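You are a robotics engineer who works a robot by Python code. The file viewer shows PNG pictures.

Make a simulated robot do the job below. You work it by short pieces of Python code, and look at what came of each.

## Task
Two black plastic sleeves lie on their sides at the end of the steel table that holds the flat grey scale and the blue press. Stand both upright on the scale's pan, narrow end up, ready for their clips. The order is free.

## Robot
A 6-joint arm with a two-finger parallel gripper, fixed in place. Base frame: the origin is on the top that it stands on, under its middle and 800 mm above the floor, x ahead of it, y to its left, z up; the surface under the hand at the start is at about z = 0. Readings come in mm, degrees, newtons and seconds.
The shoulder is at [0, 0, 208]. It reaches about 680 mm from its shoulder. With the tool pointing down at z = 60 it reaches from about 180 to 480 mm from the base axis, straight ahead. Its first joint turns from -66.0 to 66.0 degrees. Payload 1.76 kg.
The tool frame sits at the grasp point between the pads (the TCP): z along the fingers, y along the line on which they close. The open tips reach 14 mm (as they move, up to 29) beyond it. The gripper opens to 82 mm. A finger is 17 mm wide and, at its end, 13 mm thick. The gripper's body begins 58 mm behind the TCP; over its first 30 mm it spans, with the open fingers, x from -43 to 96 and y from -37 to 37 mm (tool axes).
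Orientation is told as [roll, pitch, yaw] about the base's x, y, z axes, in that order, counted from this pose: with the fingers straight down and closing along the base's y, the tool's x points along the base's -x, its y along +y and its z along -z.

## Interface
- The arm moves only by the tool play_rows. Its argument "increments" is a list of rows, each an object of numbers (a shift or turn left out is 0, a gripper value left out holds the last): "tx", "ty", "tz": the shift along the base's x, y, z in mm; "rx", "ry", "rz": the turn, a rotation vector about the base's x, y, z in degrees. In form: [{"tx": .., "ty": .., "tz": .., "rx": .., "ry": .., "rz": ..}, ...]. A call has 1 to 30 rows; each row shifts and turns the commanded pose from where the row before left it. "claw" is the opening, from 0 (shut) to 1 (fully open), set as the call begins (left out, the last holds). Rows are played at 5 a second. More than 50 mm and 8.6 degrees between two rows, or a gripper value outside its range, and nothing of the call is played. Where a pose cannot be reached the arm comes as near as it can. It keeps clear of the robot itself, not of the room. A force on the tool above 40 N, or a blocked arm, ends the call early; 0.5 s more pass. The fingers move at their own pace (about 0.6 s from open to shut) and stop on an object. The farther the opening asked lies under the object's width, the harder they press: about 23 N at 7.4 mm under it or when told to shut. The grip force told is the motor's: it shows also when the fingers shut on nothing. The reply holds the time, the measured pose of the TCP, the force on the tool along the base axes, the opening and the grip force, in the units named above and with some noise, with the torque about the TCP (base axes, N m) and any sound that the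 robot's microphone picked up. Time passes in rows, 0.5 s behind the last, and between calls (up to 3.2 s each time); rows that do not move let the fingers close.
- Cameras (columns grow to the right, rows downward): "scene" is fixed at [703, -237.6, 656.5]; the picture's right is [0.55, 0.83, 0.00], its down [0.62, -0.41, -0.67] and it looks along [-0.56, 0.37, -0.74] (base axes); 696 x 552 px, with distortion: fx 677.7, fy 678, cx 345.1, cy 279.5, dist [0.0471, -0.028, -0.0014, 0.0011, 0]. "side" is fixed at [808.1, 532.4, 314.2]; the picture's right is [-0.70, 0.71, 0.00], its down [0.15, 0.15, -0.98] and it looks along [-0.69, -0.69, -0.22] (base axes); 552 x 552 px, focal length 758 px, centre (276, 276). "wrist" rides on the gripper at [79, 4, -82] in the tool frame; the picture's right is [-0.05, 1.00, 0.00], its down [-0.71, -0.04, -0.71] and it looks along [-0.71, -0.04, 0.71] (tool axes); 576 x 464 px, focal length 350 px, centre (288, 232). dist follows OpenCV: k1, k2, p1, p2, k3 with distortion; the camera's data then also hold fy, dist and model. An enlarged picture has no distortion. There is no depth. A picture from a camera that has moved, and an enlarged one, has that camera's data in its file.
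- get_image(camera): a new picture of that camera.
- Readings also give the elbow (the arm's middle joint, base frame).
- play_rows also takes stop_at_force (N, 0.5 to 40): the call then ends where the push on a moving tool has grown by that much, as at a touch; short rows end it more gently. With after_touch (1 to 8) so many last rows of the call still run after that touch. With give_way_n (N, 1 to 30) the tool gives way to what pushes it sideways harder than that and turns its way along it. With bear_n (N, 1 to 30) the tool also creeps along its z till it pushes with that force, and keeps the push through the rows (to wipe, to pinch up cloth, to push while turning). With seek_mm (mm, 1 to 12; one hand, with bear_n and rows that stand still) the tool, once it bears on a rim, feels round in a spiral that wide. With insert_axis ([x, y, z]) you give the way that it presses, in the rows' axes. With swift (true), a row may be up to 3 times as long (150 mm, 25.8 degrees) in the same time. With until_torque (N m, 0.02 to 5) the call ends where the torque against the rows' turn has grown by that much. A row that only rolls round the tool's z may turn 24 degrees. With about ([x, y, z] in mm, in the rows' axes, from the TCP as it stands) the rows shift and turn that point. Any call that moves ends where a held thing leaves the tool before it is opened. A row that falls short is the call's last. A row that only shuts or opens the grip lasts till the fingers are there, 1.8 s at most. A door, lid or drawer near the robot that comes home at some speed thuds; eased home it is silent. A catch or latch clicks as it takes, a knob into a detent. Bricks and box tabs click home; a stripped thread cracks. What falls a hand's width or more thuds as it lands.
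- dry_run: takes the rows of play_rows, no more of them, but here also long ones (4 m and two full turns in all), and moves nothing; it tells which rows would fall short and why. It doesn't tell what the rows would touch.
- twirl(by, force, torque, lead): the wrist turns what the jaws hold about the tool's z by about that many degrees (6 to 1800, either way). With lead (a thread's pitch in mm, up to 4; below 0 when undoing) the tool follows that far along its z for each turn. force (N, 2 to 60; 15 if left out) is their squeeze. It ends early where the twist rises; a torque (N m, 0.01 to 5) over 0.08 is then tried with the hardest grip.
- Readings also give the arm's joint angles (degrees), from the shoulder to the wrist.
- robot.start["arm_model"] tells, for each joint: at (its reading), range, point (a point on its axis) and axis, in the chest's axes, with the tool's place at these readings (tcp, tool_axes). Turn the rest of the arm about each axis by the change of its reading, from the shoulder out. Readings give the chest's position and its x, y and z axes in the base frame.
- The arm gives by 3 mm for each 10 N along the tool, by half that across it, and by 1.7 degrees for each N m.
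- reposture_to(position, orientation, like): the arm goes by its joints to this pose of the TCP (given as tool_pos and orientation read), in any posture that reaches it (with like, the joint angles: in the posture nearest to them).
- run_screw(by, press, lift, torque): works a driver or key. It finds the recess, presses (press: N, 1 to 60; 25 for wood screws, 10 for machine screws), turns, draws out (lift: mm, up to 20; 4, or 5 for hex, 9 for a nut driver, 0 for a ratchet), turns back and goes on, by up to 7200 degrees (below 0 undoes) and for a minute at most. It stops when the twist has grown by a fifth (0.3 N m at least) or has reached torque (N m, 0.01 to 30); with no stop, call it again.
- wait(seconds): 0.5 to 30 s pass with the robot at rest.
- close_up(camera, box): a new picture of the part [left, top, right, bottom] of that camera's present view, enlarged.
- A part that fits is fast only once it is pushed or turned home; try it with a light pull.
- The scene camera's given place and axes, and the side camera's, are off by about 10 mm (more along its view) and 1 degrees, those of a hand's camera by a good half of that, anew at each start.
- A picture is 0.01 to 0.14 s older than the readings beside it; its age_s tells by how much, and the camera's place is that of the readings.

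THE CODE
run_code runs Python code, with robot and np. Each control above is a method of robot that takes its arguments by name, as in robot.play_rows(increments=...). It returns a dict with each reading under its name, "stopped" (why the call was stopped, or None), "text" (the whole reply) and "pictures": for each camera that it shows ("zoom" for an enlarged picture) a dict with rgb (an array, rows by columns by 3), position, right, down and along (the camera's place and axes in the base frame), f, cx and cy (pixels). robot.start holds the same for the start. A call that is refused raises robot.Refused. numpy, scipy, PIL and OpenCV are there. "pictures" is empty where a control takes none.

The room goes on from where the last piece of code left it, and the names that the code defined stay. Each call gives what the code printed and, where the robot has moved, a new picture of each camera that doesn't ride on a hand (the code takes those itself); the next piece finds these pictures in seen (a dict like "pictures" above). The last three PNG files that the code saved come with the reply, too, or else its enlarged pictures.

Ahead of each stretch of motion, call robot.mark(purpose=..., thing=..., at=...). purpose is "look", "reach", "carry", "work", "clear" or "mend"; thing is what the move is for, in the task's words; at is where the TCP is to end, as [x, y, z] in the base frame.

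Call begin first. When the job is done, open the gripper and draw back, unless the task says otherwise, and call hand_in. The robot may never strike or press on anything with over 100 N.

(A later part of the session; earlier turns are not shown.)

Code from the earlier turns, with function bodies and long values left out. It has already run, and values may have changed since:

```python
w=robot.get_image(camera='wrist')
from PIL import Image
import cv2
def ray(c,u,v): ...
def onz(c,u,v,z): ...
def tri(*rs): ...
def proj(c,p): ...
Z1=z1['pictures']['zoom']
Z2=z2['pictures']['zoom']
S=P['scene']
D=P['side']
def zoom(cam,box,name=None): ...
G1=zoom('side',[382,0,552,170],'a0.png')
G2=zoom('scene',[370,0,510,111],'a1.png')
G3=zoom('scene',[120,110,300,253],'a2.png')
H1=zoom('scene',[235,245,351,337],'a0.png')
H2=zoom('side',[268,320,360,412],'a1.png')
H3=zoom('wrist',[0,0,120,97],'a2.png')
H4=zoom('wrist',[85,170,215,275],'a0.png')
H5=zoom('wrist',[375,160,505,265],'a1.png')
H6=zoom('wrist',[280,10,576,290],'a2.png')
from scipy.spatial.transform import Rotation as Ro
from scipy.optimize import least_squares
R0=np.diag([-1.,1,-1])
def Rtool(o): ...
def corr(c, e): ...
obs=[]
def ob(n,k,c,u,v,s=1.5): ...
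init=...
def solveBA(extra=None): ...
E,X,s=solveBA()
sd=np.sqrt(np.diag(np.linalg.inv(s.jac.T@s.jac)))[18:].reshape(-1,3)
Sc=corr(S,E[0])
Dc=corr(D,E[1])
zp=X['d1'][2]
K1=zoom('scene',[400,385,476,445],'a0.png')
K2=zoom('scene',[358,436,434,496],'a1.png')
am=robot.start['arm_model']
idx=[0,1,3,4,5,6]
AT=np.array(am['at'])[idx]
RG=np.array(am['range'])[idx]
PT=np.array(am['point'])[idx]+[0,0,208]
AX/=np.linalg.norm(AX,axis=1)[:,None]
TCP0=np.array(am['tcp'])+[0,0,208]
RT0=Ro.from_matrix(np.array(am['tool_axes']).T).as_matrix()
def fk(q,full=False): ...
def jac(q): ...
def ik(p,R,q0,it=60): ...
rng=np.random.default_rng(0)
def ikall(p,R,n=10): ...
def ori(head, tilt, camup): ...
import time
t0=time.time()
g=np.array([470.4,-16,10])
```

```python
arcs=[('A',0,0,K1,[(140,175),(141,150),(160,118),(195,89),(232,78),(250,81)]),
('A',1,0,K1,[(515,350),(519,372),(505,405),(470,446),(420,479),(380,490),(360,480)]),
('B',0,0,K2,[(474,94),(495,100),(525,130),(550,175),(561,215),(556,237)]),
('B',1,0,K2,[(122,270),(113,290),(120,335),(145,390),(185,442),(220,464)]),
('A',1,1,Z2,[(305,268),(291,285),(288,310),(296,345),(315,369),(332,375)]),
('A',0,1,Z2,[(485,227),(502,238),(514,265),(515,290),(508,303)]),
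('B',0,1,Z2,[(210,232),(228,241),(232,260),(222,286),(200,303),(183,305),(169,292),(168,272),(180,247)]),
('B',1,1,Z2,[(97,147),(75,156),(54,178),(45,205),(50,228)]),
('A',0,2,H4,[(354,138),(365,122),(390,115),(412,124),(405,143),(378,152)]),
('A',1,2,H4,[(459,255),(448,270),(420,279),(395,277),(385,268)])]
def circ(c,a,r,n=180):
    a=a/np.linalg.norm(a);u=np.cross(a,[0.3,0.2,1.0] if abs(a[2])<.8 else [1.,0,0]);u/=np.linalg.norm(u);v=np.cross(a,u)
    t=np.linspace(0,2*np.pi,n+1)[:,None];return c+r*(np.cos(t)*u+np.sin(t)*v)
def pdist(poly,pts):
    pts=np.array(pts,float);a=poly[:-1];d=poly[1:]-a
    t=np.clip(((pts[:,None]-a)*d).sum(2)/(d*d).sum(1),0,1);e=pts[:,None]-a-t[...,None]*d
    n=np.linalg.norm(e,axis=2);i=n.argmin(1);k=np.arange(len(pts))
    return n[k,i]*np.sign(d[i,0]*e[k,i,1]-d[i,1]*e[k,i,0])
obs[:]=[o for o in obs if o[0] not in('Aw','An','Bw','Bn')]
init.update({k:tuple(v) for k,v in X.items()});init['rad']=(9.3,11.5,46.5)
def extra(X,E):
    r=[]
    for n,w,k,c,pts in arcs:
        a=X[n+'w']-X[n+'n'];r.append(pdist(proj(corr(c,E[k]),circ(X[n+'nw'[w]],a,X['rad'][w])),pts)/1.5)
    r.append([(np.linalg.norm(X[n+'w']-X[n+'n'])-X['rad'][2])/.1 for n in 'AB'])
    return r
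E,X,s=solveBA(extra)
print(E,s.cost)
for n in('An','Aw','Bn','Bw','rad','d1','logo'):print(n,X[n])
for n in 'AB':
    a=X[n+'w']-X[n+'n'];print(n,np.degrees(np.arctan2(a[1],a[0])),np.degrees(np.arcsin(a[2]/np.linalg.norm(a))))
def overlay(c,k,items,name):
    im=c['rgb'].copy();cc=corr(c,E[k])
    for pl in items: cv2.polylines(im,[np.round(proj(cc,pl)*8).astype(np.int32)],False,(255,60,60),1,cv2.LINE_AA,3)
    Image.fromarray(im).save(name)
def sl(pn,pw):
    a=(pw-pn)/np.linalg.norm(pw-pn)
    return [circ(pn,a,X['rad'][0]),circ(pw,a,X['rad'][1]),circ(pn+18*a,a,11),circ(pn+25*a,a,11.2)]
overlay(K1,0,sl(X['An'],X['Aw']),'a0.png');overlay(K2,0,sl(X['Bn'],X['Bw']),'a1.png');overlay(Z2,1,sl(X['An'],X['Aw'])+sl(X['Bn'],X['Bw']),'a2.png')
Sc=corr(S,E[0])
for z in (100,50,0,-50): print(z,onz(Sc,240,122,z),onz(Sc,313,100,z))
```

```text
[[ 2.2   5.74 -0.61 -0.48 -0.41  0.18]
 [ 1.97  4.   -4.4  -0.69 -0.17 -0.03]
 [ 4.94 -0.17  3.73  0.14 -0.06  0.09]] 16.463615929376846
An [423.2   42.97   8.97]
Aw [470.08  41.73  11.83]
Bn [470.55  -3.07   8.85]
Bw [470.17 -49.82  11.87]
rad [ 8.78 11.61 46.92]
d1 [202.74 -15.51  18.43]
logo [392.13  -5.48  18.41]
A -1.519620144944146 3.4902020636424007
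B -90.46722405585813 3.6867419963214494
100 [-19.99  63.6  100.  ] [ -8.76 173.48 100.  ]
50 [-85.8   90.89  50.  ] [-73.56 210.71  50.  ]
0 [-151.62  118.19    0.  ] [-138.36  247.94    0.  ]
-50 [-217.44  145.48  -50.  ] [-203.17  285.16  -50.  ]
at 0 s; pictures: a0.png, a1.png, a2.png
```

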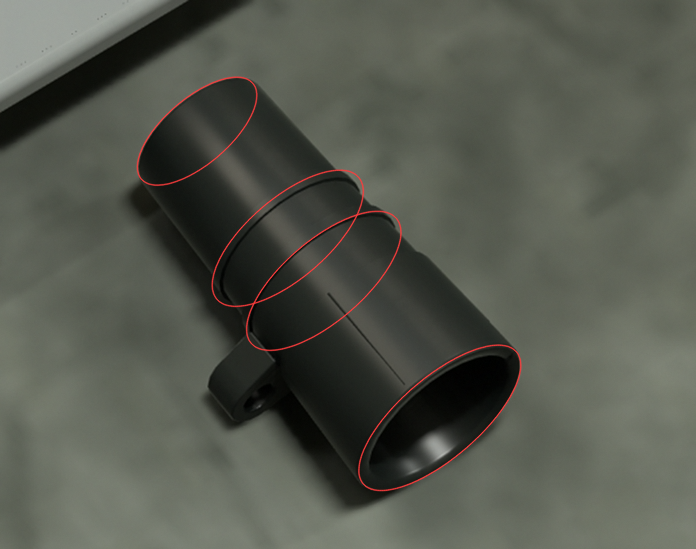

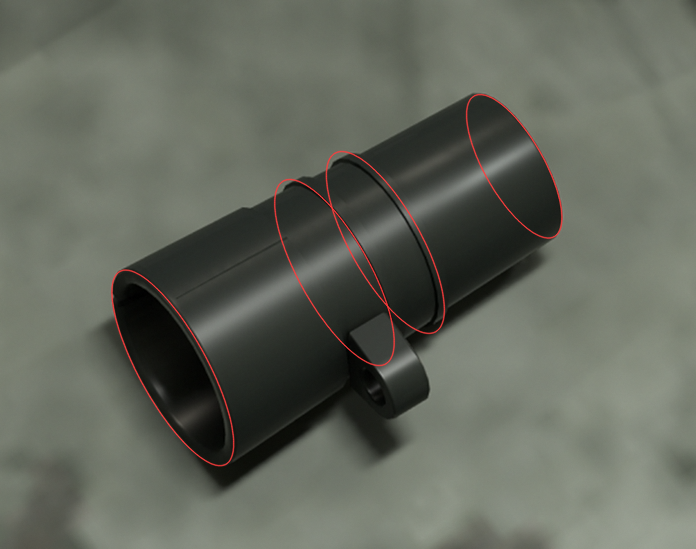

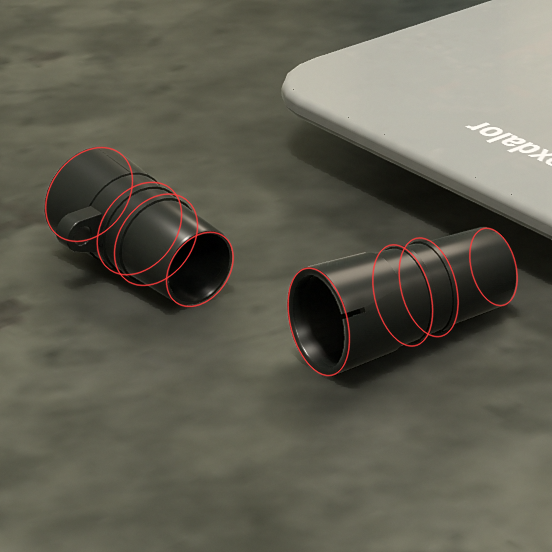

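```python
from scipy.spatial.transform import Slerp
from scipy.special import comb
OB={'box':((180,198,0),(370,450,196)),'stock':((240,165,0),(530,450,48)),'presscol':((248,-197,0),(292,-160,190)),'presshead':((172,-202,125),(292,-157,190)),'ram':((180,-190,100),(210,-168,240)),'knob':((160,-235,150),(198,-196,318)),'pressbase':((150,-225,0),(298,-135,30)),'scale':((190,-70,0),(411,99,18.4)),'bowl':((0,85,0),(125,205,50)),'table':((-100,-260,-50),(900,900,0))}
def dbox(p,b): return np.linalg.norm(np.maximum(np.maximum(np.array(b[0])-p,p-np.array(b[1])),0),axis=1)
def grid(a,b,n=4): return np.stack(np.meshgrid(*[np.linspace(i,j,n) for i,j in zip(a,b)]),-1).reshape(-1,3)
BODY=grid((-43,-37,-150),(40,37,-58),6);CAM=grid((30,-25,-125),(96,30,-58),5);FING=np.vstack([grid((-8.5,-33,0),(8.5,33,28)),grid((-9,-38,-58),(9,38,0))])
def clear(q):
    p,R,pts,_=fk(q,True);seg=lambda a,b:a+(b-a)*np.linspace(0,1,10)[:,None]
    parts={'upper':(seg(pts[1],pts[2]),42),'fore':(seg(pts[2],pts[3]),42),'wrist':(np.vstack([seg(pts[3],pts[4]),seg(pts[4],pts[5])]),42),'body':(BODY@R.T+p,0),'cam':(CAM@R.T+p,0),'fing':(FING@R.T+p,0)}
    return {(a,b):dbox(P_,OB[b]).min()-r for a,(P_,r) in parts.items() for b in OB}
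def check(poses,q0,thr=35,show=False):
    q=np.array(q0,float);worst={};Q=[];em=0;sm=9
    for p,R in poses:
        q,e=ik(p,R,q,100);Q.append(q);em=max(em,e);sm=min(sm,np.linalg.svd(jac(q)[0])[1][-1])
        for k,v in clear(q).items(): worst[k]=min(worst.get(k,999),v)
        if show: print(np.round(p),np.round(q),round(e,1))
    Q=np.array(Q)
    print('n',len(Q),'end q',np.round(q),'ik err %.1f smin %.2f'%(em,sm),'max step',np.round(np.abs(np.diff(np.vstack([q0,Q]),axis=0)).max(0),1),'limit margin',np.round(np.minimum(Q-RG[:,0],RG[:,1]-Q).min(0)),{k:round(float(v)) for k,v in worst.items() if v<thr})
    return q
def bez(C,t):
    C=np.array(C,float);n=len(C)-1
    return sum(comb(n,i)*t**i*(1-t)**(n-i)*C[i] for i in range(n+1))
def ease(n): t=np.arange(1,n+1)/n;return .85*(.5-.5*np.cos(np.pi*t))+.15*t
def path(C,Ra,Rb,n,r0=0,r1=1):
    sl_=Slerp([0,1],Ro.from_matrix([Ra,Rb]))
    return [(bez(C,t),sl_(np.clip((t-r0)/(r1-r0),0,1)).as_matrix()) for t in ease(n)]
def rows(poses,p,R):
    out=[]
    for p2,R2 in poses:
        d=p2-p;r=np.degrees(Ro.from_matrix(R2@R.T).as_rotvec())
        out.append(dict(zip(('tx','ty','tz','rx','ry','rz'),map(float,np.r_[d,r]))));p,R=p2,R2
    return out
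def unit(v): return v/np.linalg.norm(v)
def place_pose(pg,Rg,pn,pw,xy,head,zp):
    a=Rg.T@unit(pw-pn);b=Rg.T@(pw-pg)   # sleeve axis and wide end in the tool frame
    h=unit(np.array([0,0,1.])-a[2]*a);H=np.array([np.cos(np.radians(head)),np.sin(np.radians(head)),0]);Dn=np.array([0,0,-1.])
    R=np.stack([Dn,H,np.cross(Dn,H)],1)@np.stack([a,h,np.cross(a,h)],0)
    return np.r_[xy,zp]-R@b,R
RA=ori(-1.5,30,False);gA=X['An']+12.5*unit(X['Aw']-X['An']);pA=gA-24.5*RA[:,2]
RB=Ro.from_euler('y',-8,degrees=True).as_matrix()@ori(-90.4,21,False);gB=X['Bn']+12.5*unit(X['Bw']-X['Bn']);pB=gB-26.5*RB[:,2]
qA=check([(pA,RA)],[-9,37,105,6,9,9]);qB=check([(pB,RB)],[-12,64,50,40,56,68])
for nm,pg,Rg in(('A',pA,RA),('B',pB,RB)):
    for xy,hd in [((350,60),30),((350,60),40),((330,60),45),((355,10),25),((355,10),30),((340,15),30),((365,10),20),((350,40),30),((350,-20),-30),((350,-20),-40)]:
        p,R=place_pose(pg,Rg,X[nm+'n'],X[nm+'w'],xy,hd,18.4)
        print(nm,xy,hd,end=' ');check([(p,R)],np.array([37,41,137,-62,-20,102])*([1]*6 if hd>0 else [-1,1,1,-1,1,-1]),thr=45)
print(w.keys())
```

```text
n 1 end q [ -9.  36. 106.   5.   9.   8.] ik err 0.0 smin 1.50 max step [0.3 1.  0.8 0.8 0.4 0.9] limit margin [ 55.  82.  41.  79. 106. 164.] {('cam', 'scale'): 15, ('cam', 'table'): 33, ('fing', 'scale'): 9, ('fing', 'table'): 2}
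n 1 end q [-13.  65.  48.  43.  56.  66.] ik err 0.0 smin 0.42 max step [0.7 0.7 1.6 2.9 0.3 1.7] limit margin [ 51.  53.  46.  41.  59. 106.] {('fing', 'scale'): 20, ('fing', 'table'): 1}
A (350, 60) 30 n 1 end q [ 26.  38. 144. -60. -31. 105.] ik err 0.0 smin 0.80 max step [11.1  3.3  7.   2.2 11.   3.1] limit margin [38. 80.  3. 24. 84. 67.] {('fore', 'presshead'): 37, ('wrist', 'presshead'): 37, ('body', 'scale'): 33, ('fing', 'scale'): 25, ('fing', 'table'): 44}
A (350, 60) 40 n 1 end q [ 31.  39. 137. -61. -15. 103.] ik err 0.0 smin 1.18 max step [6.4 1.9 0.3 0.9 4.7 0.7] limit margin [ 33.  79.  10.  23. 100.  69.] {('fore', 'presshead'): 11, ('fore', 'ram'): 22, ('wrist', 'presshead'): 11, ('wrist', 'ram'): 22, ('body', 'scale'): 33, ('fing', 'scale'): 25, ('fing', 'table'): 44}
A (330, 60) 45 n 1 end q [ 35.  39. 138. -63.  -7.  97.] ik err 0.0 smin 1.29 max step [ 1.9  1.7  0.6  0.8 12.6  4.8] limit margin [ 29.  79.   9.  21. 108.  75.] {('fore', 'presshead'): 0, ('fore', 'ram'): 13, ('fore', 'knob'): 39, ('wrist', 'presshead'): 0, ('wrist', 'ram'): 13, ('wrist', 'knob'): 39, ('body', 'scale'): 33, ('fing', 'scale'): 25, ('fing', 'table'): 44}
A (355, 10) 25 n 1 end q [ 36.  38. 142. -60. -26. 104.] ik err 0.0 smin 0.92 max step [1.2 3.  4.9 1.8 5.9 2. ] limit margin [28. 80.  5. 24. 89. 68.] {('fore', 'presshead'): 10, ('fore', 'ram'): 24, ('wrist', 'presshead'): 10, ('wrist', 'ram'): 24, ('body', 'scale'): 33, ('fing', 'scale'): 25, ('fing', 'table'): 44}
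A (355, 10) 30 n 1 end q [ 38.  39. 138. -61. -18. 103.] ik err 0.0 smin 1.11 max step [1.1 2.2 1.2 1.2 1.9 1. ] limit margin [26. 79.  9. 23. 97. 69.] {('fore', 'presshead'): -4, ('fore', 'ram'): 9, ('fore', 'knob'): 32, ('wrist', 'presshead'): -4, ('wrist', 'ram'): 9, ('wrist', 'knob'): 32, ('body', 'scale'): 33, ('fing', 'scale'): 25, ('fing', 'table'): 44}
A (340, 15) 30 n 1 end q [ 40.  38. 142. -62. -18.  98.] ik err 0.0 smin 1.04 max step [2.9 2.5 5.5 0.3 1.7 3.7] limit margin [24. 80.  5. 22. 97. 74.] {('fore', 'presshead'): 8, ('fore', 'ram'): 21, ('fore', 'knob'): 38, ('wrist', 'presshead'): 8, ('wrist', 'ram'): 21, ('wrist', 'knob'): 38, ('body', 'scale'): 33, ('fing', 'scale'): 25, ('fing', 'table'): 44}
A (365, 10) 20 n 1 end q [ 31.  37. 143. -57. -34. 110.] ik err 0.0 smin 0.76 max step [ 6.3  3.8  5.6  4.9 14.4  8.3] limit margin [33. 81.  4. 27. 81. 62.] {('fore', 'presshead'): 22, ('fore', 'ram'): 35, ('wrist', 'presshead'): 22, ('wrist', 'ram'): 35, ('body', 'scale'): 33, ('fing', 'scale'): 25, ('fing', 'table'): 44}
A (350, 40) 30 n 1 end q [ 32.  38. 143. -61. -26. 103.] ik err 0.0 smin 0.92 max step [5.4 2.9 5.6 1.3 5.5 1. ] limit margin [32. 80.  4. 23. 89. 69.] {('fore', 'presshead'): 20, ('fore', 'ram'): 33, ('wrist', 'presshead'): 20, ('wrist', 'ram'): 33, ('body', 'scale'): 33, ('fing', 'scale'): 25, ('fing', 'table'): 44}
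A (350, -20) -30 n 1 end q [ -37.   38.  141.   61.  -20. -102.] ik err 0.0 smin 1.04 max step [0.3 2.5 3.6 0.8 0.3 0.2] limit margin [27. 80.  6. 23. 95. 70.] {('body', 'scale'): 33, ('fing', 'scale'): 25, ('fing', 'table'): 44}
A (350, -20) -40 n 1 end q [ -40.   40.  132.   62.   -6. -101.] ik err 0.0 smin 1.41 max step [ 2.6  0.6  4.9  0.2 14.1  0.6] limit margin [ 24.  78.  15.  22. 109.  71.] {('fore', 'box'): 18, ('wrist', 'box'): 18, ('body', 'scale'): 33, ('fing', 'scale'): 25, ('fing', 'table'): 44}
B (350, 60) 30 n 1 end q [ 32.  54. 143. -79. -31.  81.] ik err 0.0 smin 0.83 max step [ 4.8 12.7  5.7 17.3 10.7 20.6] limit margin [32. 64.  4.  5. 84. 91.] {('fore', 'presshead'): 23, ('fore', 'ram'): 30, ('wrist', 'presshead'): 31, ('wrist', 'ram'): 45, ('wrist', 'scale'): 40, ('body', 'scale'): 18, ('body', 'table'): 37, ('fing', 'scale'): 26, ('fing', 'table'): 44}
B (350, 60) 40 n 1 end q [ 36.  51. 135. -74. -15.  88.] ik err 0.0 smin 1.22 max step [ 1.  10.4  2.1 11.8  4.8 13.6] limit margin [ 28.  67.  12.  10. 100.  84.] {('upper', 'knob'): 40, ('fore', 'presshead'): 0, ('fore', 'ram'): 13, ('fore', 'knob'): 38, ('wrist', 'presshead'): 0, ('wrist', 'ram'): 13, ('wrist', 'knob'): 39, ('wrist', 'scale'): 40, ('body', 'scale'): 18, ('body', 'table'): 37, ('fing', 'scale'): 26, ('fing', 'table'): 44}
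B (330, 60) 45 n 1 end q [ 40.  51. 135. -73.  -6.  85.] ik err 0.0 smin 1.36 max step [ 3.4 10.3  1.7 11.3 13.7 16.5] limit margin [ 24.  67.  12.  11. 109.  87.] {('upper', 'knob'): 30, ('fore', 'presshead'): -5, ('fore', 'ram'): 8, ('fore', 'knob'): 27, ('wrist', 'presshead'): -5, ('wrist', 'ram'): 8, ('wrist', 'knob'): 29, ('wrist', 'scale'): 40, ('body', 'scale'): 18, ('body', 'table'): 37, ('fing', 'scale'): 26, ('fing', 'table'): 44}
B (355, 10) 25 n 1 end q [ 42.  53. 140. -77. -26.  84.] ik err 0.0 smin 0.96 max step [ 4.8 11.6  3.5 14.9  5.7 18. ] limit margin [22. 65.  7.  7. 89. 88.] {('upper', 'knob'): 24, ('fore', 'presshead'): 7, ('fore', 'ram'): 15, ('fore', 'knob'): 24, ('wrist', 'presshead'): 13, ('wrist', 'ram'): 27, ('wrist', 'knob'): 43, ('wrist', 'scale'): 40, ('body', 'scale'): 18, ('body', 'table'): 37, ('fing', 'scale'): 26, ('fing', 'table'): 44}
B (355, 10) 30 n 1 end q [ 44.  52. 137. -74. -18.  87.] ik err 0.0 smin 1.15 max step [ 6.6 10.6  0.5 12.4  2.  14.7] limit margin [20. 66. 10. 10. 97. 85.] {('upper', 'knob'): 23, ('fore', 'presshead'): -2, ('fore', 'ram'): 10, ('fore', 'knob'): 22, ('wrist', 'presshead'): -1, ('wrist', 'ram'): 12, ('wrist', 'knob'): 27, ('wrist', 'scale'): 40, ('body', 'pressbase'): 41, ('body', 'scale'): 18, ('body', 'table'): 37, ('fing', 'scale'): 26, ('fing', 'table'): 44}
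B (340, 15) 30 n 1 end q [ 46.  52. 141. -76. -17.  82.] ik err 0.0 smin 1.10 max step [ 8.9 11.3  3.7 13.6  3.  20.1] limit margin [18. 66.  6.  8. 98. 90.] {('upper', 'knob'): 18, ('fore', 'presshead'): 9, ('fore', 'ram'): 17, ('fore', 'knob'): 18, ('wrist', 'presshead'): 14, ('wrist', 'ram'): 27, ('wrist', 'knob'): 38, ('wrist', 'scale'): 40, ('body', 'pressbase'): 44, ('body', 'scale'): 18, ('body', 'table'): 37, ('fing', 'scale'): 26, ('fing', 'table'): 44}
B (365, 10) 20 n 1 end q [ 37.  53. 141. -79. -35.  84.] ik err 0.0 smin 0.77 max step [ 0.  12.4  4.4 17.1 15.4 17.7] limit margin [27. 65.  6.  5. 80. 88.] {('upper', 'knob'): 34, ('fore', 'presshead'): 13, ('fore', 'ram'): 21, ('fore', 'knob'): 34, ('wrist', 'presshead'): 21, ('wrist', 'ram'): 34, ('wrist', 'scale'): 40, ('body', 'scale'): 18, ('body', 'table'): 37, ('fing', 'scale'): 26, ('fing', 'table'): 44}
B (350, 40) 30 n 1 end q [ 38.  53. 141. -77. -25.  83.] ik err 0.0 smin 0.96 max step [ 0.6 11.8  4.1 15.1  5.1 19.1] limit margin [26. 65.  6.  7. 90. 89.] {('upper', 'knob'): 34, ('fore', 'presshead'): 11, ('fore', 'ram'): 20, ('fore', 'knob'): 34, ('wrist', 'presshead'): 18, ('wrist', 'ram'): 32, ('wrist', 'scale'): 40, ('body', 'scale'): 18, ('body', 'table'): 37, ('fing', 'scale'): 26, ('fing', 'table'): 44}
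B (350, -20) -30 n 1 end q [-43.  52. 139.  75. -20. -84.] ik err 0.0 smin 1.08 max step [ 5.5 11.   1.9 13.4  0.2 18.2] limit margin [21. 66.  8.  9. 95. 88.] {('fore', 'box'): 40, ('fore', 'bowl'): 40, ('wrist', 'box'): 44, ('wrist', 'scale'): 40, ('wrist', 'bowl'): 37, ('body', 'scale'): 18, ('body', 'table'): 37, ('fing', 'scale'): 26, ('fing', 'table'): 44}
B (350, -20) -40 n 1 end q [-44.  51. 130.  73.  -6. -90.] ik err 0.0 smin 1.46 max step [ 7.4 10.5  7.1 10.8 14.3 12.1] limit margin [ 20.  67.  17.  11. 109.  82.] {('fore', 'box'): 12, ('wrist', 'box'): 12, ('wrist', 'scale'): 40, ('body', 'stock'): 43, ('body', 'scale'): 18, ('body', 'table'): 37, ('fing', 'scale'): 26, ('fing', 'table'): 44}
dict_keys(['stopped', 'text', 'taken', 'pictures'])
at 0 s; pictures: none, as the robot has not moved
```

```python
cur_p=np.array([217.4,201.0,278.8]);cur_R=R0.copy();cur_q=AT.copy()
preA=pA+np.array([-12,0,34])
pl=path([cur_p,[235,110,290],[350,48,190],preA+[-14,0,40],preA],cur_R,RA,14,0.2,1)
check(pl,cur_q,thr=60,show=True)
rw=rows(pl,cur_p,cur_R)
print(max(np.linalg.norm([r['tx'],r['ty'],r['tz']]) for r in rw))
print(robot.dry_run(increments=rw)['text'])
```

```text
[219. 193. 279.] [-41.   5.  82.   0.  93.  41.] 0.0
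[224. 179. 279.] [-39.   3.  84.   0.  93.  39.] 0.0
[234. 158. 275.] [-34.   2.  86.  -0.  92.  34.] 0.0
[251. 135. 264.] [-29.   2.  88.   3.  89.  26.] 0.0
[273. 111. 246.] [-25.   2.  93.  11.  82.  15.] 0.0
[300.  89. 221.] [-20.   4.  97.   8.  72.  12.] 0.0
[329.  71. 191.] [-15.   7. 100.   7.  62.  10.] 0.0
[355.  59. 160.] [-12.  12. 102.   5.  51.   8.] 0.0
[376.  50. 132.] [-10.  17. 104.   5.  41.   7.] 0.0
[391.  46. 107.] [ -9.  21. 106.   5.  32.   7.] 0.0
[401.  44.  89.] [ -9.  24. 107.   5.  24.   7.] 0.0
[407.  43.  76.] [ -9.  26. 108.   5.  19.   8.] 0.0
[410.  43.  68.] [ -9.  27. 109.   5.  15.   8.] 0.0
[411.  43.  65.] [ -9.  28. 109.   5.  13.   8.] 0.0
n 14 end q [ -9.  28. 109.   5.  13.   8.] ik err 0.0 smin 0.04 max step [ 5.5  4.7  4.4  7.3 10.9 11.1] limit margin [ 23.  86.  38.  73.  22. 131.] {('cam', 'scale'): 49, ('fing', 'box'): 50, ('fing', 'scale'): 19, ('fing', 'table'): 36}
44.710260781504466
every row is in reach
at 0 s; pictures: scene, side
```

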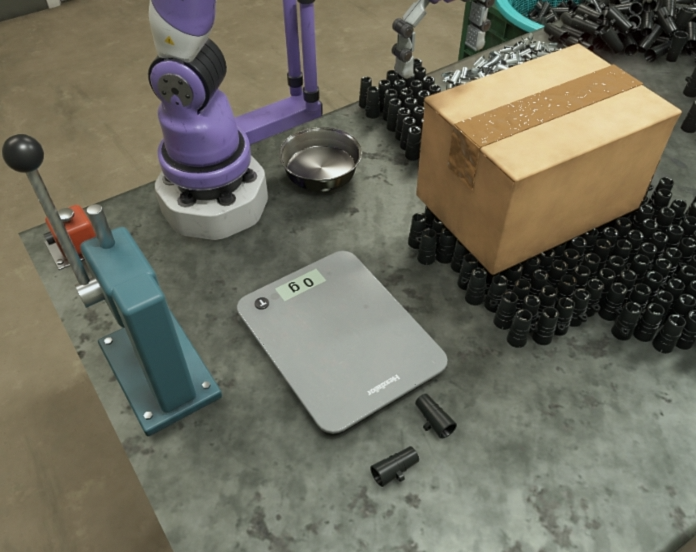

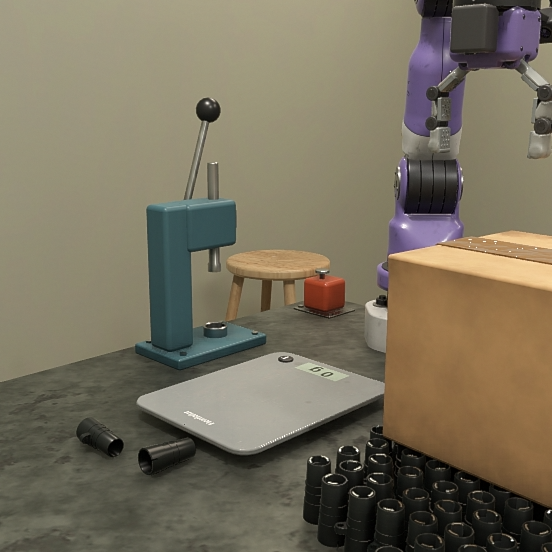

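```python
def path_j(C,qa,qb,n,fw=lambda t:t):
    out=[];q=np.array(qa,float)
    for t in ease(n):
        p=bez(C,t);q[3:]=(qa+(qb-qa)*fw(t))[3:]
        for _ in range(30):
            J,pp,RR=jac(q);dq=np.linalg.solve(J[:3,:3],p-pp);q[:3]+=dq*min(1,10/(np.abs(dq).max()+1e-9))
        out.append((p,fk(q)[1]))
    return out
def brief(r):
    print({k:r[k] for k in('stopped','t','tool_pos','orientation','force','opening','finger_force','joint angles') if k in r})
    for l in r['text'].split('\n'):
        if l.split(':')[0] not in('t','tool_pos','orientation','force','ft_torque','opening','finger_force','joint angles','elbow','chest position','chest axes'): print('  >',l)
def go(pl,**kw):
    global cur_p,cur_R,cur_q,last
    r=robot.play_rows(increments=rows(pl,cur_p,cur_R),**kw);last=r;brief(r)
    mp,mR=np.array(r['tool_pos']),Rtool(r['orientation'])
    if r['stopped']: cur_p,cur_R=mp,mR
    else: cur_p,cur_R=pl[-1]
    cur_q=np.array(r['joint angles'])[idx]
    print('err',mp-pl[-1][0],np.degrees(Ro.from_matrix(mR@pl[-1][1].T).as_rotvec()),'model err',fk(cur_q)[0]-mp)
    return r
qpre=ik(preA,RA,qA)[0]
pl=path_j([cur_p,[235,110,290],[350,48,190],preA+[-14,0,40],preA],cur_q,qpre,14)
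check(pl,cur_q,thr=60)
robot.mark(purpose='reach',thing='black plastic sleeve near the scale',at=[float(v) for v in np.round(pA,1)])
try:
    r=go(pl,claw=0.45)
except Exception as e:
    print('ERR',e)
else:
    M1=zoom('scene',[380,335,496,450],'a0.png');M2=zoom('side',[115,365,235,485],'a1.png')
    W1=robot.get_image(camera='wrist')['pictures']['wrist'];Image.fromarray(W1['rgb']).save('a2.png');r1=r
```

```text
n 14 end q [ -9.  28. 109.   5.  13.   8.] ik err 0.0 smin 0.05 max step [5.9 6.5 5.5 0.5 8.4 3.6] limit margin [ 23.  77.  38.  79.  24. 130.] {('cam', 'scale'): 49, ('fing', 'box'): 51, ('fing', 'scale'): 19, ('fing', 'table'): 36}
{'stopped': None, 't': 3.2, 'tool_pos': [411.9, 42.6, 64.6], 'orientation': [0.0, -30.0, -1.8], 'force': [-0.7, -0.5, 0.0], 'opening': 36.8, 'finger_force': 0.0, 'joint angles': [-9.2, 28.1, 0.0, 109.2, 5.6, 13.1, 8.3]}
  > joints allow a turn about the tool's z of: [160.0, -180.0]
err [ 0.48 -0.36 -0.35] [-0.   0.  -0.3] model err [-0.31  0.25  0.16]
at 3 s; pictures: scene, side, a0.png, a1.png, a2.png
```

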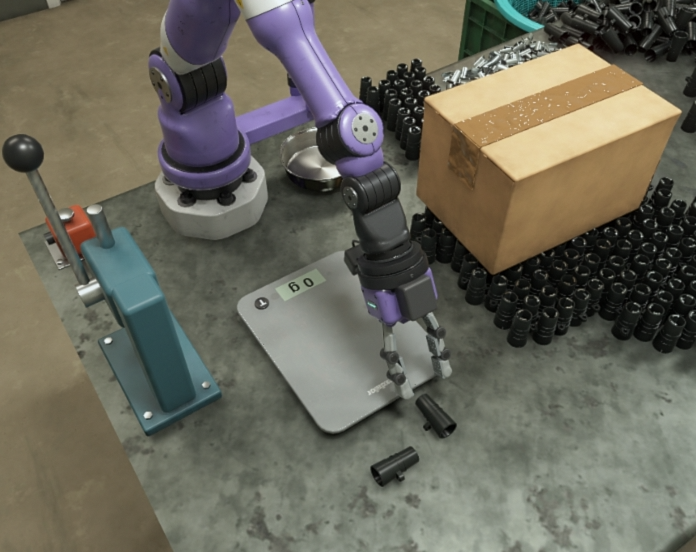

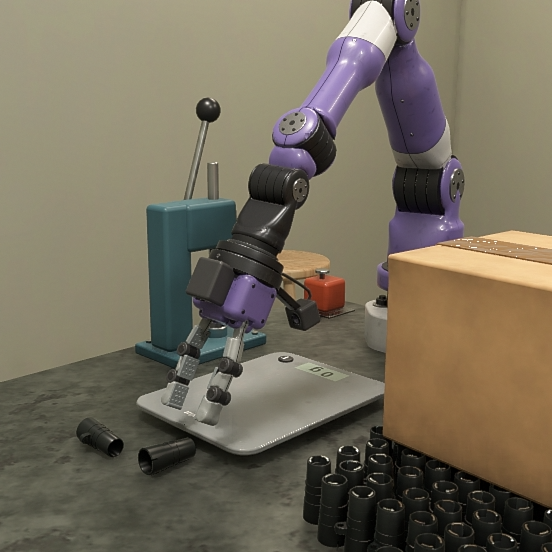

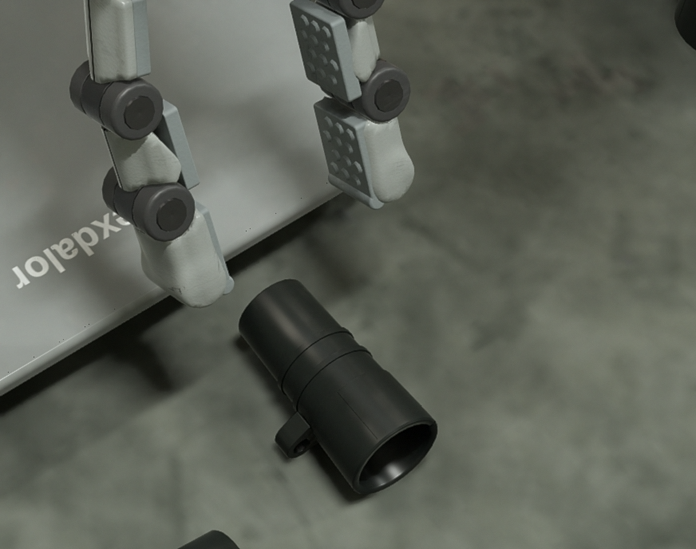

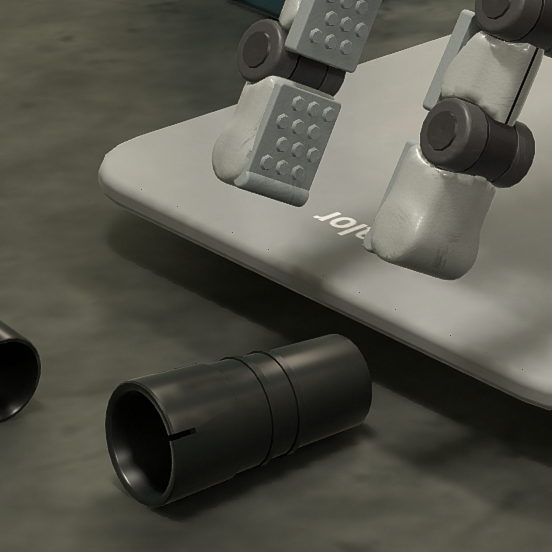

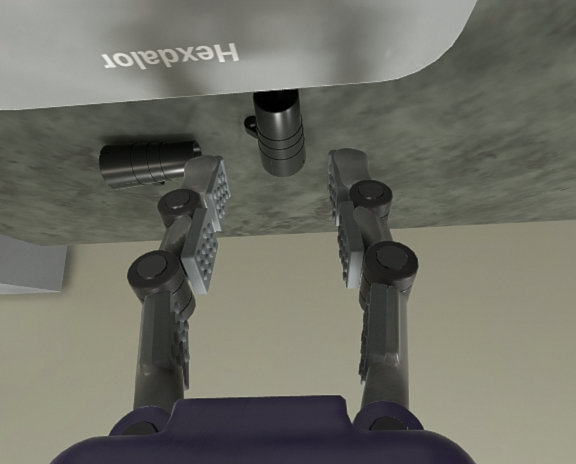

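```python
M3=zoom('wrist',[180,80,380,241])
p1=np.array(r1['tool_pos']);R1=Rtool(r1['orientation'])
def pads(p,R,op,tip=28.5):
    return [np.array([[-7.5,s*op/2,tip],[7.5,s*op/2,tip],[7.5,s*op/2,tip-22.5],[-7.5,s*op/2,tip-22.5],[-7.5,s*op/2,tip]])@R.T+p for s in(-1,1)]
it=pads(p1,R1,36.8)+sl(X['An'],X['Aw'])
overlay(M1,0,it,'a0.png');overlay(M2,1,it,'a1.png');overlay(M3,2,it,'a2.png')
# knuckle cap centres seen by both fixed cameras
for a,b in (((174,215),(252,48)),((391,97),(441,130))):
    p,e=tri(ray(corr(M1,E[0]),*a),ray(corr(M2,E[1]),*b));print(R1.T@(p-p1),e)
for a,b in (((378,207),(365,246)),((231,289),(238,185))):
    p,e=tri(ray(corr(M1,E[0]),*a),ray(corr(M2,E[1]),*b));print('tip',R1.T@(p-p1),e)
p,e=tri(ray(corr(G2,E[0]),187,279),ray(corr(G1,E[1]),157,400));print(R0.T@(p-[217.4,201,278.8]),e)
p,e=tri(ray(corr(G2,E[0]),578,131),ray(corr(G1,E[1]),514,412));print(R0.T@(p-[217.4,201,278.8]),e)
p,e=tri(ray(corr(G2,E[0]),523,250),ray(corr(G1,E[1]),474,513));print(R0.T@(p-[217.4,201,278.8]),e)
```

```text
[-10.54 -28.59   1.31] [np.float64(0.13453782653191326), np.float64(0.13453782653190266)]
[-9.66 29.41  1.43] [np.float64(0.19143555735105397), np.float64(0.19143555735095563)]
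tip [-8.09 20.41 26.31] [np.float64(0.07969675185516562), np.float64(0.07969675185515487)]
tip [ -8.35 -19.42  26.37] [np.float64(0.21981520314320444), np.float64(0.21981520314316244)]
[ -9.45 -51.99 -11.41] [np.float64(0.3319302018104404), np.float64(0.33193020181040295)]
[ -8.93  51.2  -11.09] [np.float64(0.11388994401562717), np.float64(0.11388994401574785)]
[-7.34 41.89 14.11] [np.float64(0.022587991990682118), np.float64(0.02258799199062679)]
at 3 s; pictures: a0.png, a1.png, a2.png
```

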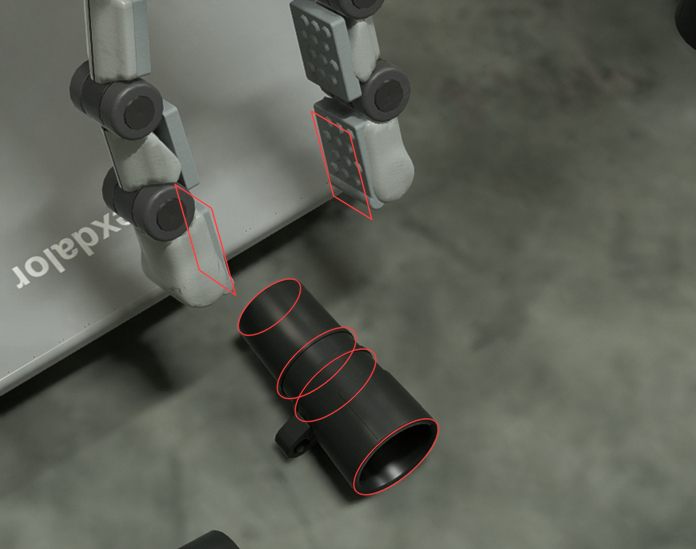

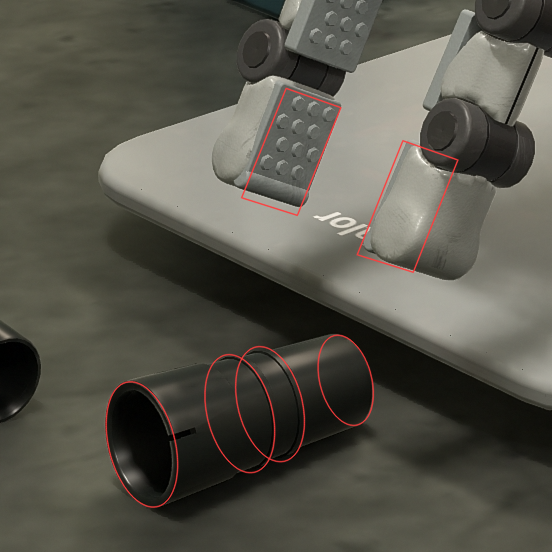

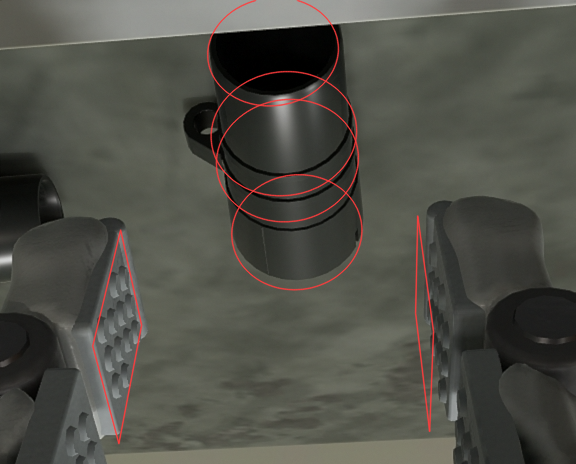

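```python
pA2=pA+np.array([-.7,0,-.6])
pl=path([cur_p,pA2+[-3,0,12],pA2],cur_R,RA,5)
r=go(pl,stop_at_force=6)
if not r['stopped']:
    r=go([(cur_p,cur_R)],claw=0.16)
rA=r
M1=zoom('scene',[380,345,496,460],'a0.png');M2=zoom('side',[115,375,235,495],'a1.png');M3=zoom('wrist',[180,120,380,281],'a2.png')
```

```text
{'stopped': None, 't': 5.1, 'tool_pos': [422.0, 42.6, 30.1], 'orientation': [0.0, -30.0, -1.8], 'force': [-0.3, 0.8, -0.4], 'opening': 36.8, 'finger_force': 0.1, 'joint angles': [-8.8, 36.1, 0.0, 105.8, 5.3, 8.5, 8.4]}
  > joints allow a turn about the tool's z of: [160.0, -180.0]
err [-0.72 -0.36 -0.25] [-0.  -0.  -0.3] model err [1.16 0.12 0.12]
{'stopped': None, 't': 6.2, 'tool_pos': [422.1, 42.6, 30.0], 'orientation': [0.0, -30.0, -1.4], 'force': [0.3, 0.2, 0.3], 'opening': 20.5, 'finger_force': 18.5, 'joint angles': [-8.6, 36.1, 0.0, 105.9, 5.0, 8.4, 8.0]}
  > mean force: [-0.07, 0.11, -0.01]
  > joints allow a turn about the tool's z of: [160.0, -180.0]
err [-0.62 -0.36 -0.35] [-0.  -0.   0.1] model err [ 0.77 -0.14 -0.17]
at 6 s; pictures: scene, side, a0.png, a1.png, a2.png
```

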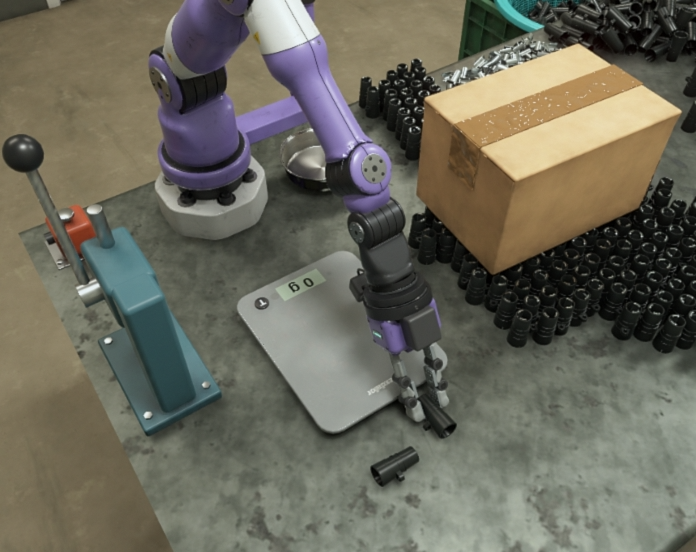

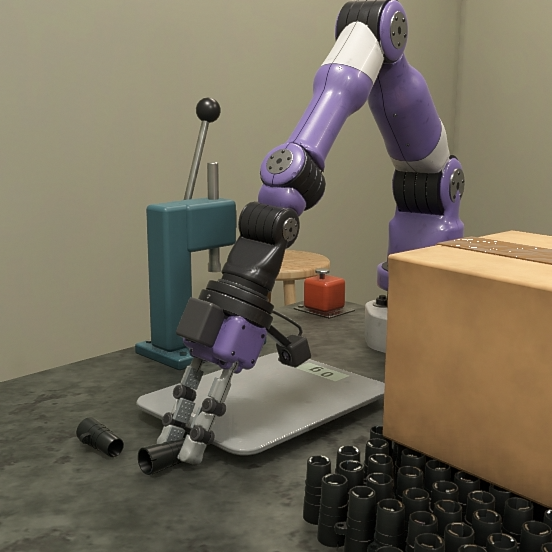

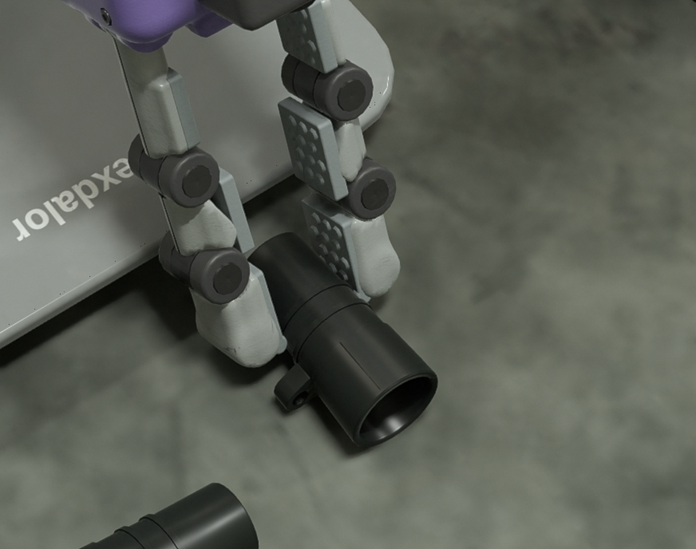

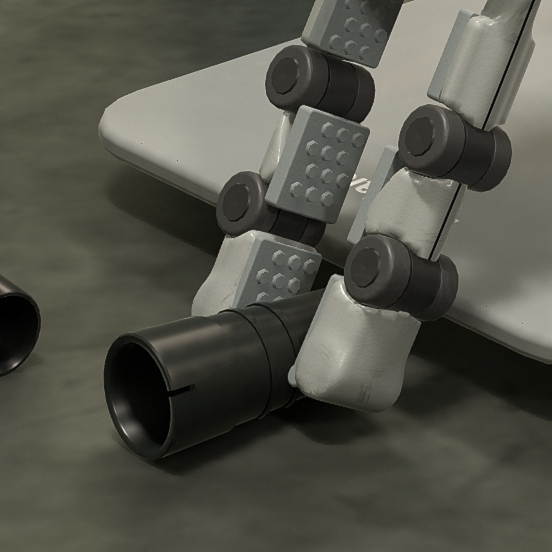

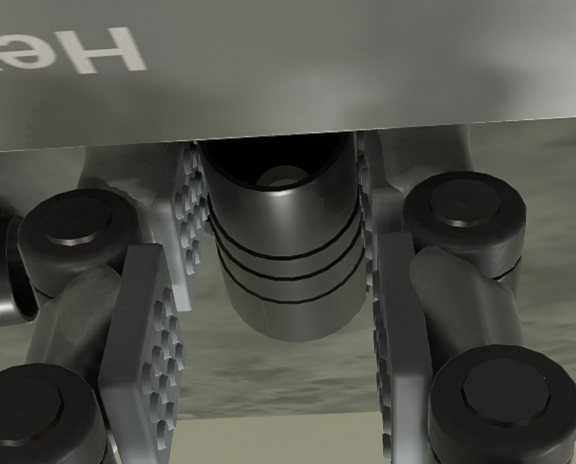

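```python
pgA=np.array(rA['tool_pos']);RgA=Rtool(rA['orientation'])
it=pads(pgA,RgA,20.5)+sl(X['An'],X['Aw'])
overlay(M1,0,it,'a0.png');overlay(M2,1,it,'a1.png')
WA=M3
off=np.array([.7,.45,.4])
for xy,hd in [((358,56),30),((360,55),32),((355,58),33),((362,55),30)]:
    pP,RP=place_pose(pgA+off,RgA,X['An'],X['Aw'],xy,hd,18.4)
    for dz in (0,14,35):
        print(xy,hd,dz,end=' ');qP=check([(pP+[0,0,dz],RP)],[30,40,140,-60,-25,103],thr=45)
pP,RP=place_pose(pgA+off,RgA,X['An'],X['Aw'],(360,55),32,18.4)
pre=pP+[0,0,12];qpre=ik(pre,RP,qP)[0]
pl=path_j([cur_p,cur_p+[0,0,70],pre+[30,0,70],pre+[4,0,35],pre],cur_q,qpre,22,fw=lambda t:np.interp(t,[0,.08,.93,1],[0,0,1,1]))
check(pl,cur_q,thr=45,show=True)
def sleeve_low(pl,pg,Rg,pn,pw):
    L=(np.vstack(sl(pn,pw))-pg)@Rg
    return [round(float(min(dbox(L@R.T+p,OB['scale']).min(),(L@R.T+p)[:,2].min()))) for p,R in pl]
print(sleeve_low(pl,pgA,RgA,X['An'],X['Aw']))
def rowmax(pl):
    rw=rows(pl,cur_p,cur_R);print('mm',[round(float(np.linalg.norm([r['tx'],r['ty'],r['tz']]))) for r in rw],'deg',[round(float(np.linalg.norm([r['rx'],r['ry'],r['rz']])),1) for r in rw]);return rw
print(robot.dry_run(increments=rowmax(pl))['text'])
```

```text
(358, 56) 30 0 n 1 end q [ 26.  37. 142. -58. -30. 108.] ik err 0.0 smin 0.85 max step [4.4 2.6 1.6 1.6 4.9 4.8] limit margin [38. 81.  5. 26. 85. 64.] {('fore', 'presshead'): 34, ('wrist', 'presshead'): 34, ('body', 'scale'): 33, ('fing', 'scale'): 26, ('fing', 'table'): 44}
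(358, 56) 30 14 n 1 end q [ 25.  33. 143. -56. -28. 112.] ik err 0.0 smin 0.86 max step [4.7 7.5 2.7 3.5 3.  8.7] limit margin [39. 85.  4. 28. 87. 60.] {('fore', 'presshead'): 36, ('wrist', 'presshead'): 36, ('fing', 'scale'): 40}
(358, 56) 30 35 n 1 end q [ 25.  25. 144. -54. -25. 118.] ik err 0.0 smin 0.89 max step [ 5.1 14.7  3.7  6.2  0.2 14.7] limit margin [39. 93.  3. 30. 90. 54.] {('fore', 'presshead'): 42, ('wrist', 'presshead'): 42}
(360, 55) 32 0 n 1 end q [ 27.  38. 140. -59. -26. 107.] ik err 0.0 smin 0.94 max step [3.3 2.2 0.3 1.4 1.4 4.4] limit margin [37. 80.  7. 25. 89. 65.] {('fore', 'presshead'): 28, ('fore', 'ram'): 39, ('wrist', 'presshead'): 28, ('wrist', 'ram'): 39, ('body', 'scale'): 33, ('fing', 'scale'): 26, ('fing', 'table'): 44}
(360, 55) 32 14 n 1 end q [ 27.  33. 141. -57. -25. 111.] ik err 0.0 smin 0.95 max step [3.5 6.9 0.7 2.9 0.4 8. ] limit margin [37. 85.  6. 27. 90. 61.] {('fore', 'presshead'): 29, ('fore', 'ram'): 40, ('wrist', 'presshead'): 29, ('wrist', 'ram'): 40, ('fing', 'scale'): 40}
(360, 55) 32 35 n 1 end q [ 26.  26. 142. -55. -22. 116.] ik err 0.0 smin 0.97 max step [ 3.8 13.8  1.7  5.1  3.4 13.5] limit margin [38. 92.  5. 29. 93. 56.] {('fore', 'presshead'): 36, ('fore', 'ram'): 43, ('wrist', 'presshead'): 36, ('wrist', 'ram'): 43}
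(355, 58) 33 0 n 1 end q [ 27.  38. 141. -59. -26. 106.] ik err 0.0 smin 0.95 max step [2.8 2.1 0.5 0.6 0.5 2.7] limit margin [37. 80.  6. 25. 89. 66.] {('fore', 'presshead'): 27, ('fore', 'ram'): 39, ('wrist', 'presshead'): 27, ('wrist', 'ram'): 39, ('body', 'scale'): 33, ('fing', 'scale'): 26, ('fing', 'table'): 44}
(355, 58) 33 14 n 1 end q [ 27.  33. 142. -58. -24. 109.] ik err 0.0 smin 0.95 max step [3.  6.9 1.6 2.1 1.2 6.3] limit margin [37. 85.  5. 26. 91. 63.] {('fore', 'presshead'): 29, ('fore', 'ram'): 41, ('wrist', 'presshead'): 29, ('wrist', 'ram'): 41, ('fing', 'scale'): 40}
(355, 58) 33 35 n 1 end q [ 27.  26. 143. -56. -21. 115.] ik err 0.0 smin 0.98 max step [ 3.3 13.9  2.6  4.3  4.2 12. ] limit margin [37. 92.  4. 28. 94. 57.] {('fore', 'presshead'): 35, ('fore', 'ram'): 43, ('wrist', 'presshead'): 35, ('wrist', 'ram'): 43}
(362, 55) 30 0 n 1 end q [ 25.  37. 141. -58. -30. 109.] ik err 0.0 smin 0.87 max step [4.7 2.5 0.5 2.3 4.6 6. ] limit margin [39. 81.  6. 26. 85. 63.] {('fore', 'presshead'): 33, ('fore', 'ram'): 44, ('wrist', 'presshead'): 33, ('wrist', 'ram'): 44, ('body', 'scale'): 33, ('fing', 'scale'): 26, ('fing', 'table'): 44}
(362, 55) 30 14 n 1 end q [ 25.  33. 142. -56. -28. 113.] ik err 0.0 smin 0.88 max step [5.  7.3 1.5 4.1 2.8 9.8] limit margin [39. 85.  5. 28. 87. 59.] {('fore', 'presshead'): 35, ('wrist', 'presshead'): 35, ('fing', 'scale'): 40}
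(362, 55) 30 35 n 1 end q [ 25.  26. 143. -53. -25. 119.] ik err 0.0 smin 0.91 max step [ 5.4 14.4  2.6  6.7  0.4 15.6] limit margin [39. 92.  4. 31. 90. 53.] {('fore', 'presshead'): 42, ('wrist', 'presshead'): 42}
[423.  43.  33.] [ -9.  35. 106.   5.   8.   8.] 0.0
[422.  43.  39.] [ -9.  34. 107.   5.   8.   8.] 0.0
[422.  43.  46.] [ -9.  33. 108.   5.   8.   8.] 0.0
[420.  43.  55.] [ -8.  31. 109.   4.   8.  10.] 0.0
[418.  43.  66.] [ -6.  28. 112.   1.   6.  15.] 0.0
[414.  43.  76.] [ -4.  25. 114.  -3.   4.  21.] 0.0
[409.  43.  87.] [ -2.  22. 117.  -7.   2.  28.] 0.0
[402.  43.  97.] [  1.  19. 121. -11.  -0.  35.] 0.0
[395.  43. 105.] [  4.  17. 124. -16.  -3.  43.] 0.0
[387.  43. 111.] [  7.  16. 127. -21.  -5.  51.] 0.0
[379.  43. 115.] [ 10.  15. 130. -26.  -8.  59.] 0.0
[372.  43. 116.] [ 13.  15. 133. -31. -11.  67.] 0.0
[365.  43. 114.] [ 16.  16. 135. -36. -13.  75.] 0.0
[359.  44. 111.] [ 18.  17. 137. -40. -16.  82.] 0.0
[353.  44. 106.] [ 21.  20. 139. -45. -18.  90.] 0.0
[350.  44. 101.] [ 23.  23. 140. -49. -20.  96.] 0.0
[347.  44.  95.] [ 24.  26. 141. -52. -22. 102.] 0.0
[345.  44.  89.] [ 26.  30. 141. -56. -24. 107.] 0.0
[343.  44.  85.] [ 26.  32. 141. -57. -25. 110.] 0.0
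[343.  44.  81.] [ 27.  33. 141. -57. -25. 110.] 0.0
[342.  44.  78.] [ 27.  33. 141. -57. -25. 110.] 0.0
[342.  44.  76.] [ 27.  34. 141. -57. -25. 110.] 0.0
n 22 end q [ 27.  34. 141. -57. -25. 110.] ik err 0.0 smin 0.94 max step [3.1 3.3 3.2 4.9 2.6 8.1] limit margin [37. 83.  6. 27. 90. 62.] {('fore', 'presshead'): 29, ('fore', 'ram'): 40, ('wrist', 'presshead'): 29, ('wrist', 'ram'): 40, ('body', 'scale'): 45, ('cam', 'scale'): 17, ('cam', 'table'): 35, ('fing', 'scale'): 9, ('fing', 'table'): 5}
[3, 8, 13, 14, 21, 30, 41, 52, 59, 64, 62, 58, 53, 47, 40, 33, 28, 23, 19, 16, 13, 11]
mm [3, 5, 7, 9, 11, 11, 12, 12, 11, 10, 9, 8, 7, 7, 7, 7, 6, 6, 5, 4, 3, 2] deg [0.3, 0.5, 0.7, 2.6, 6.9, 8.0, 9.0, 9.9, 10.7, 11.4, 12.0, 12.5, 12.8, 12.9, 12.7, 12.1, 11.1, 9.8, 5.9, 0.7, 0.5, 0.3]
every row is in reach
at 6 s; pictures: scene, side, a0.png, a1.png
```

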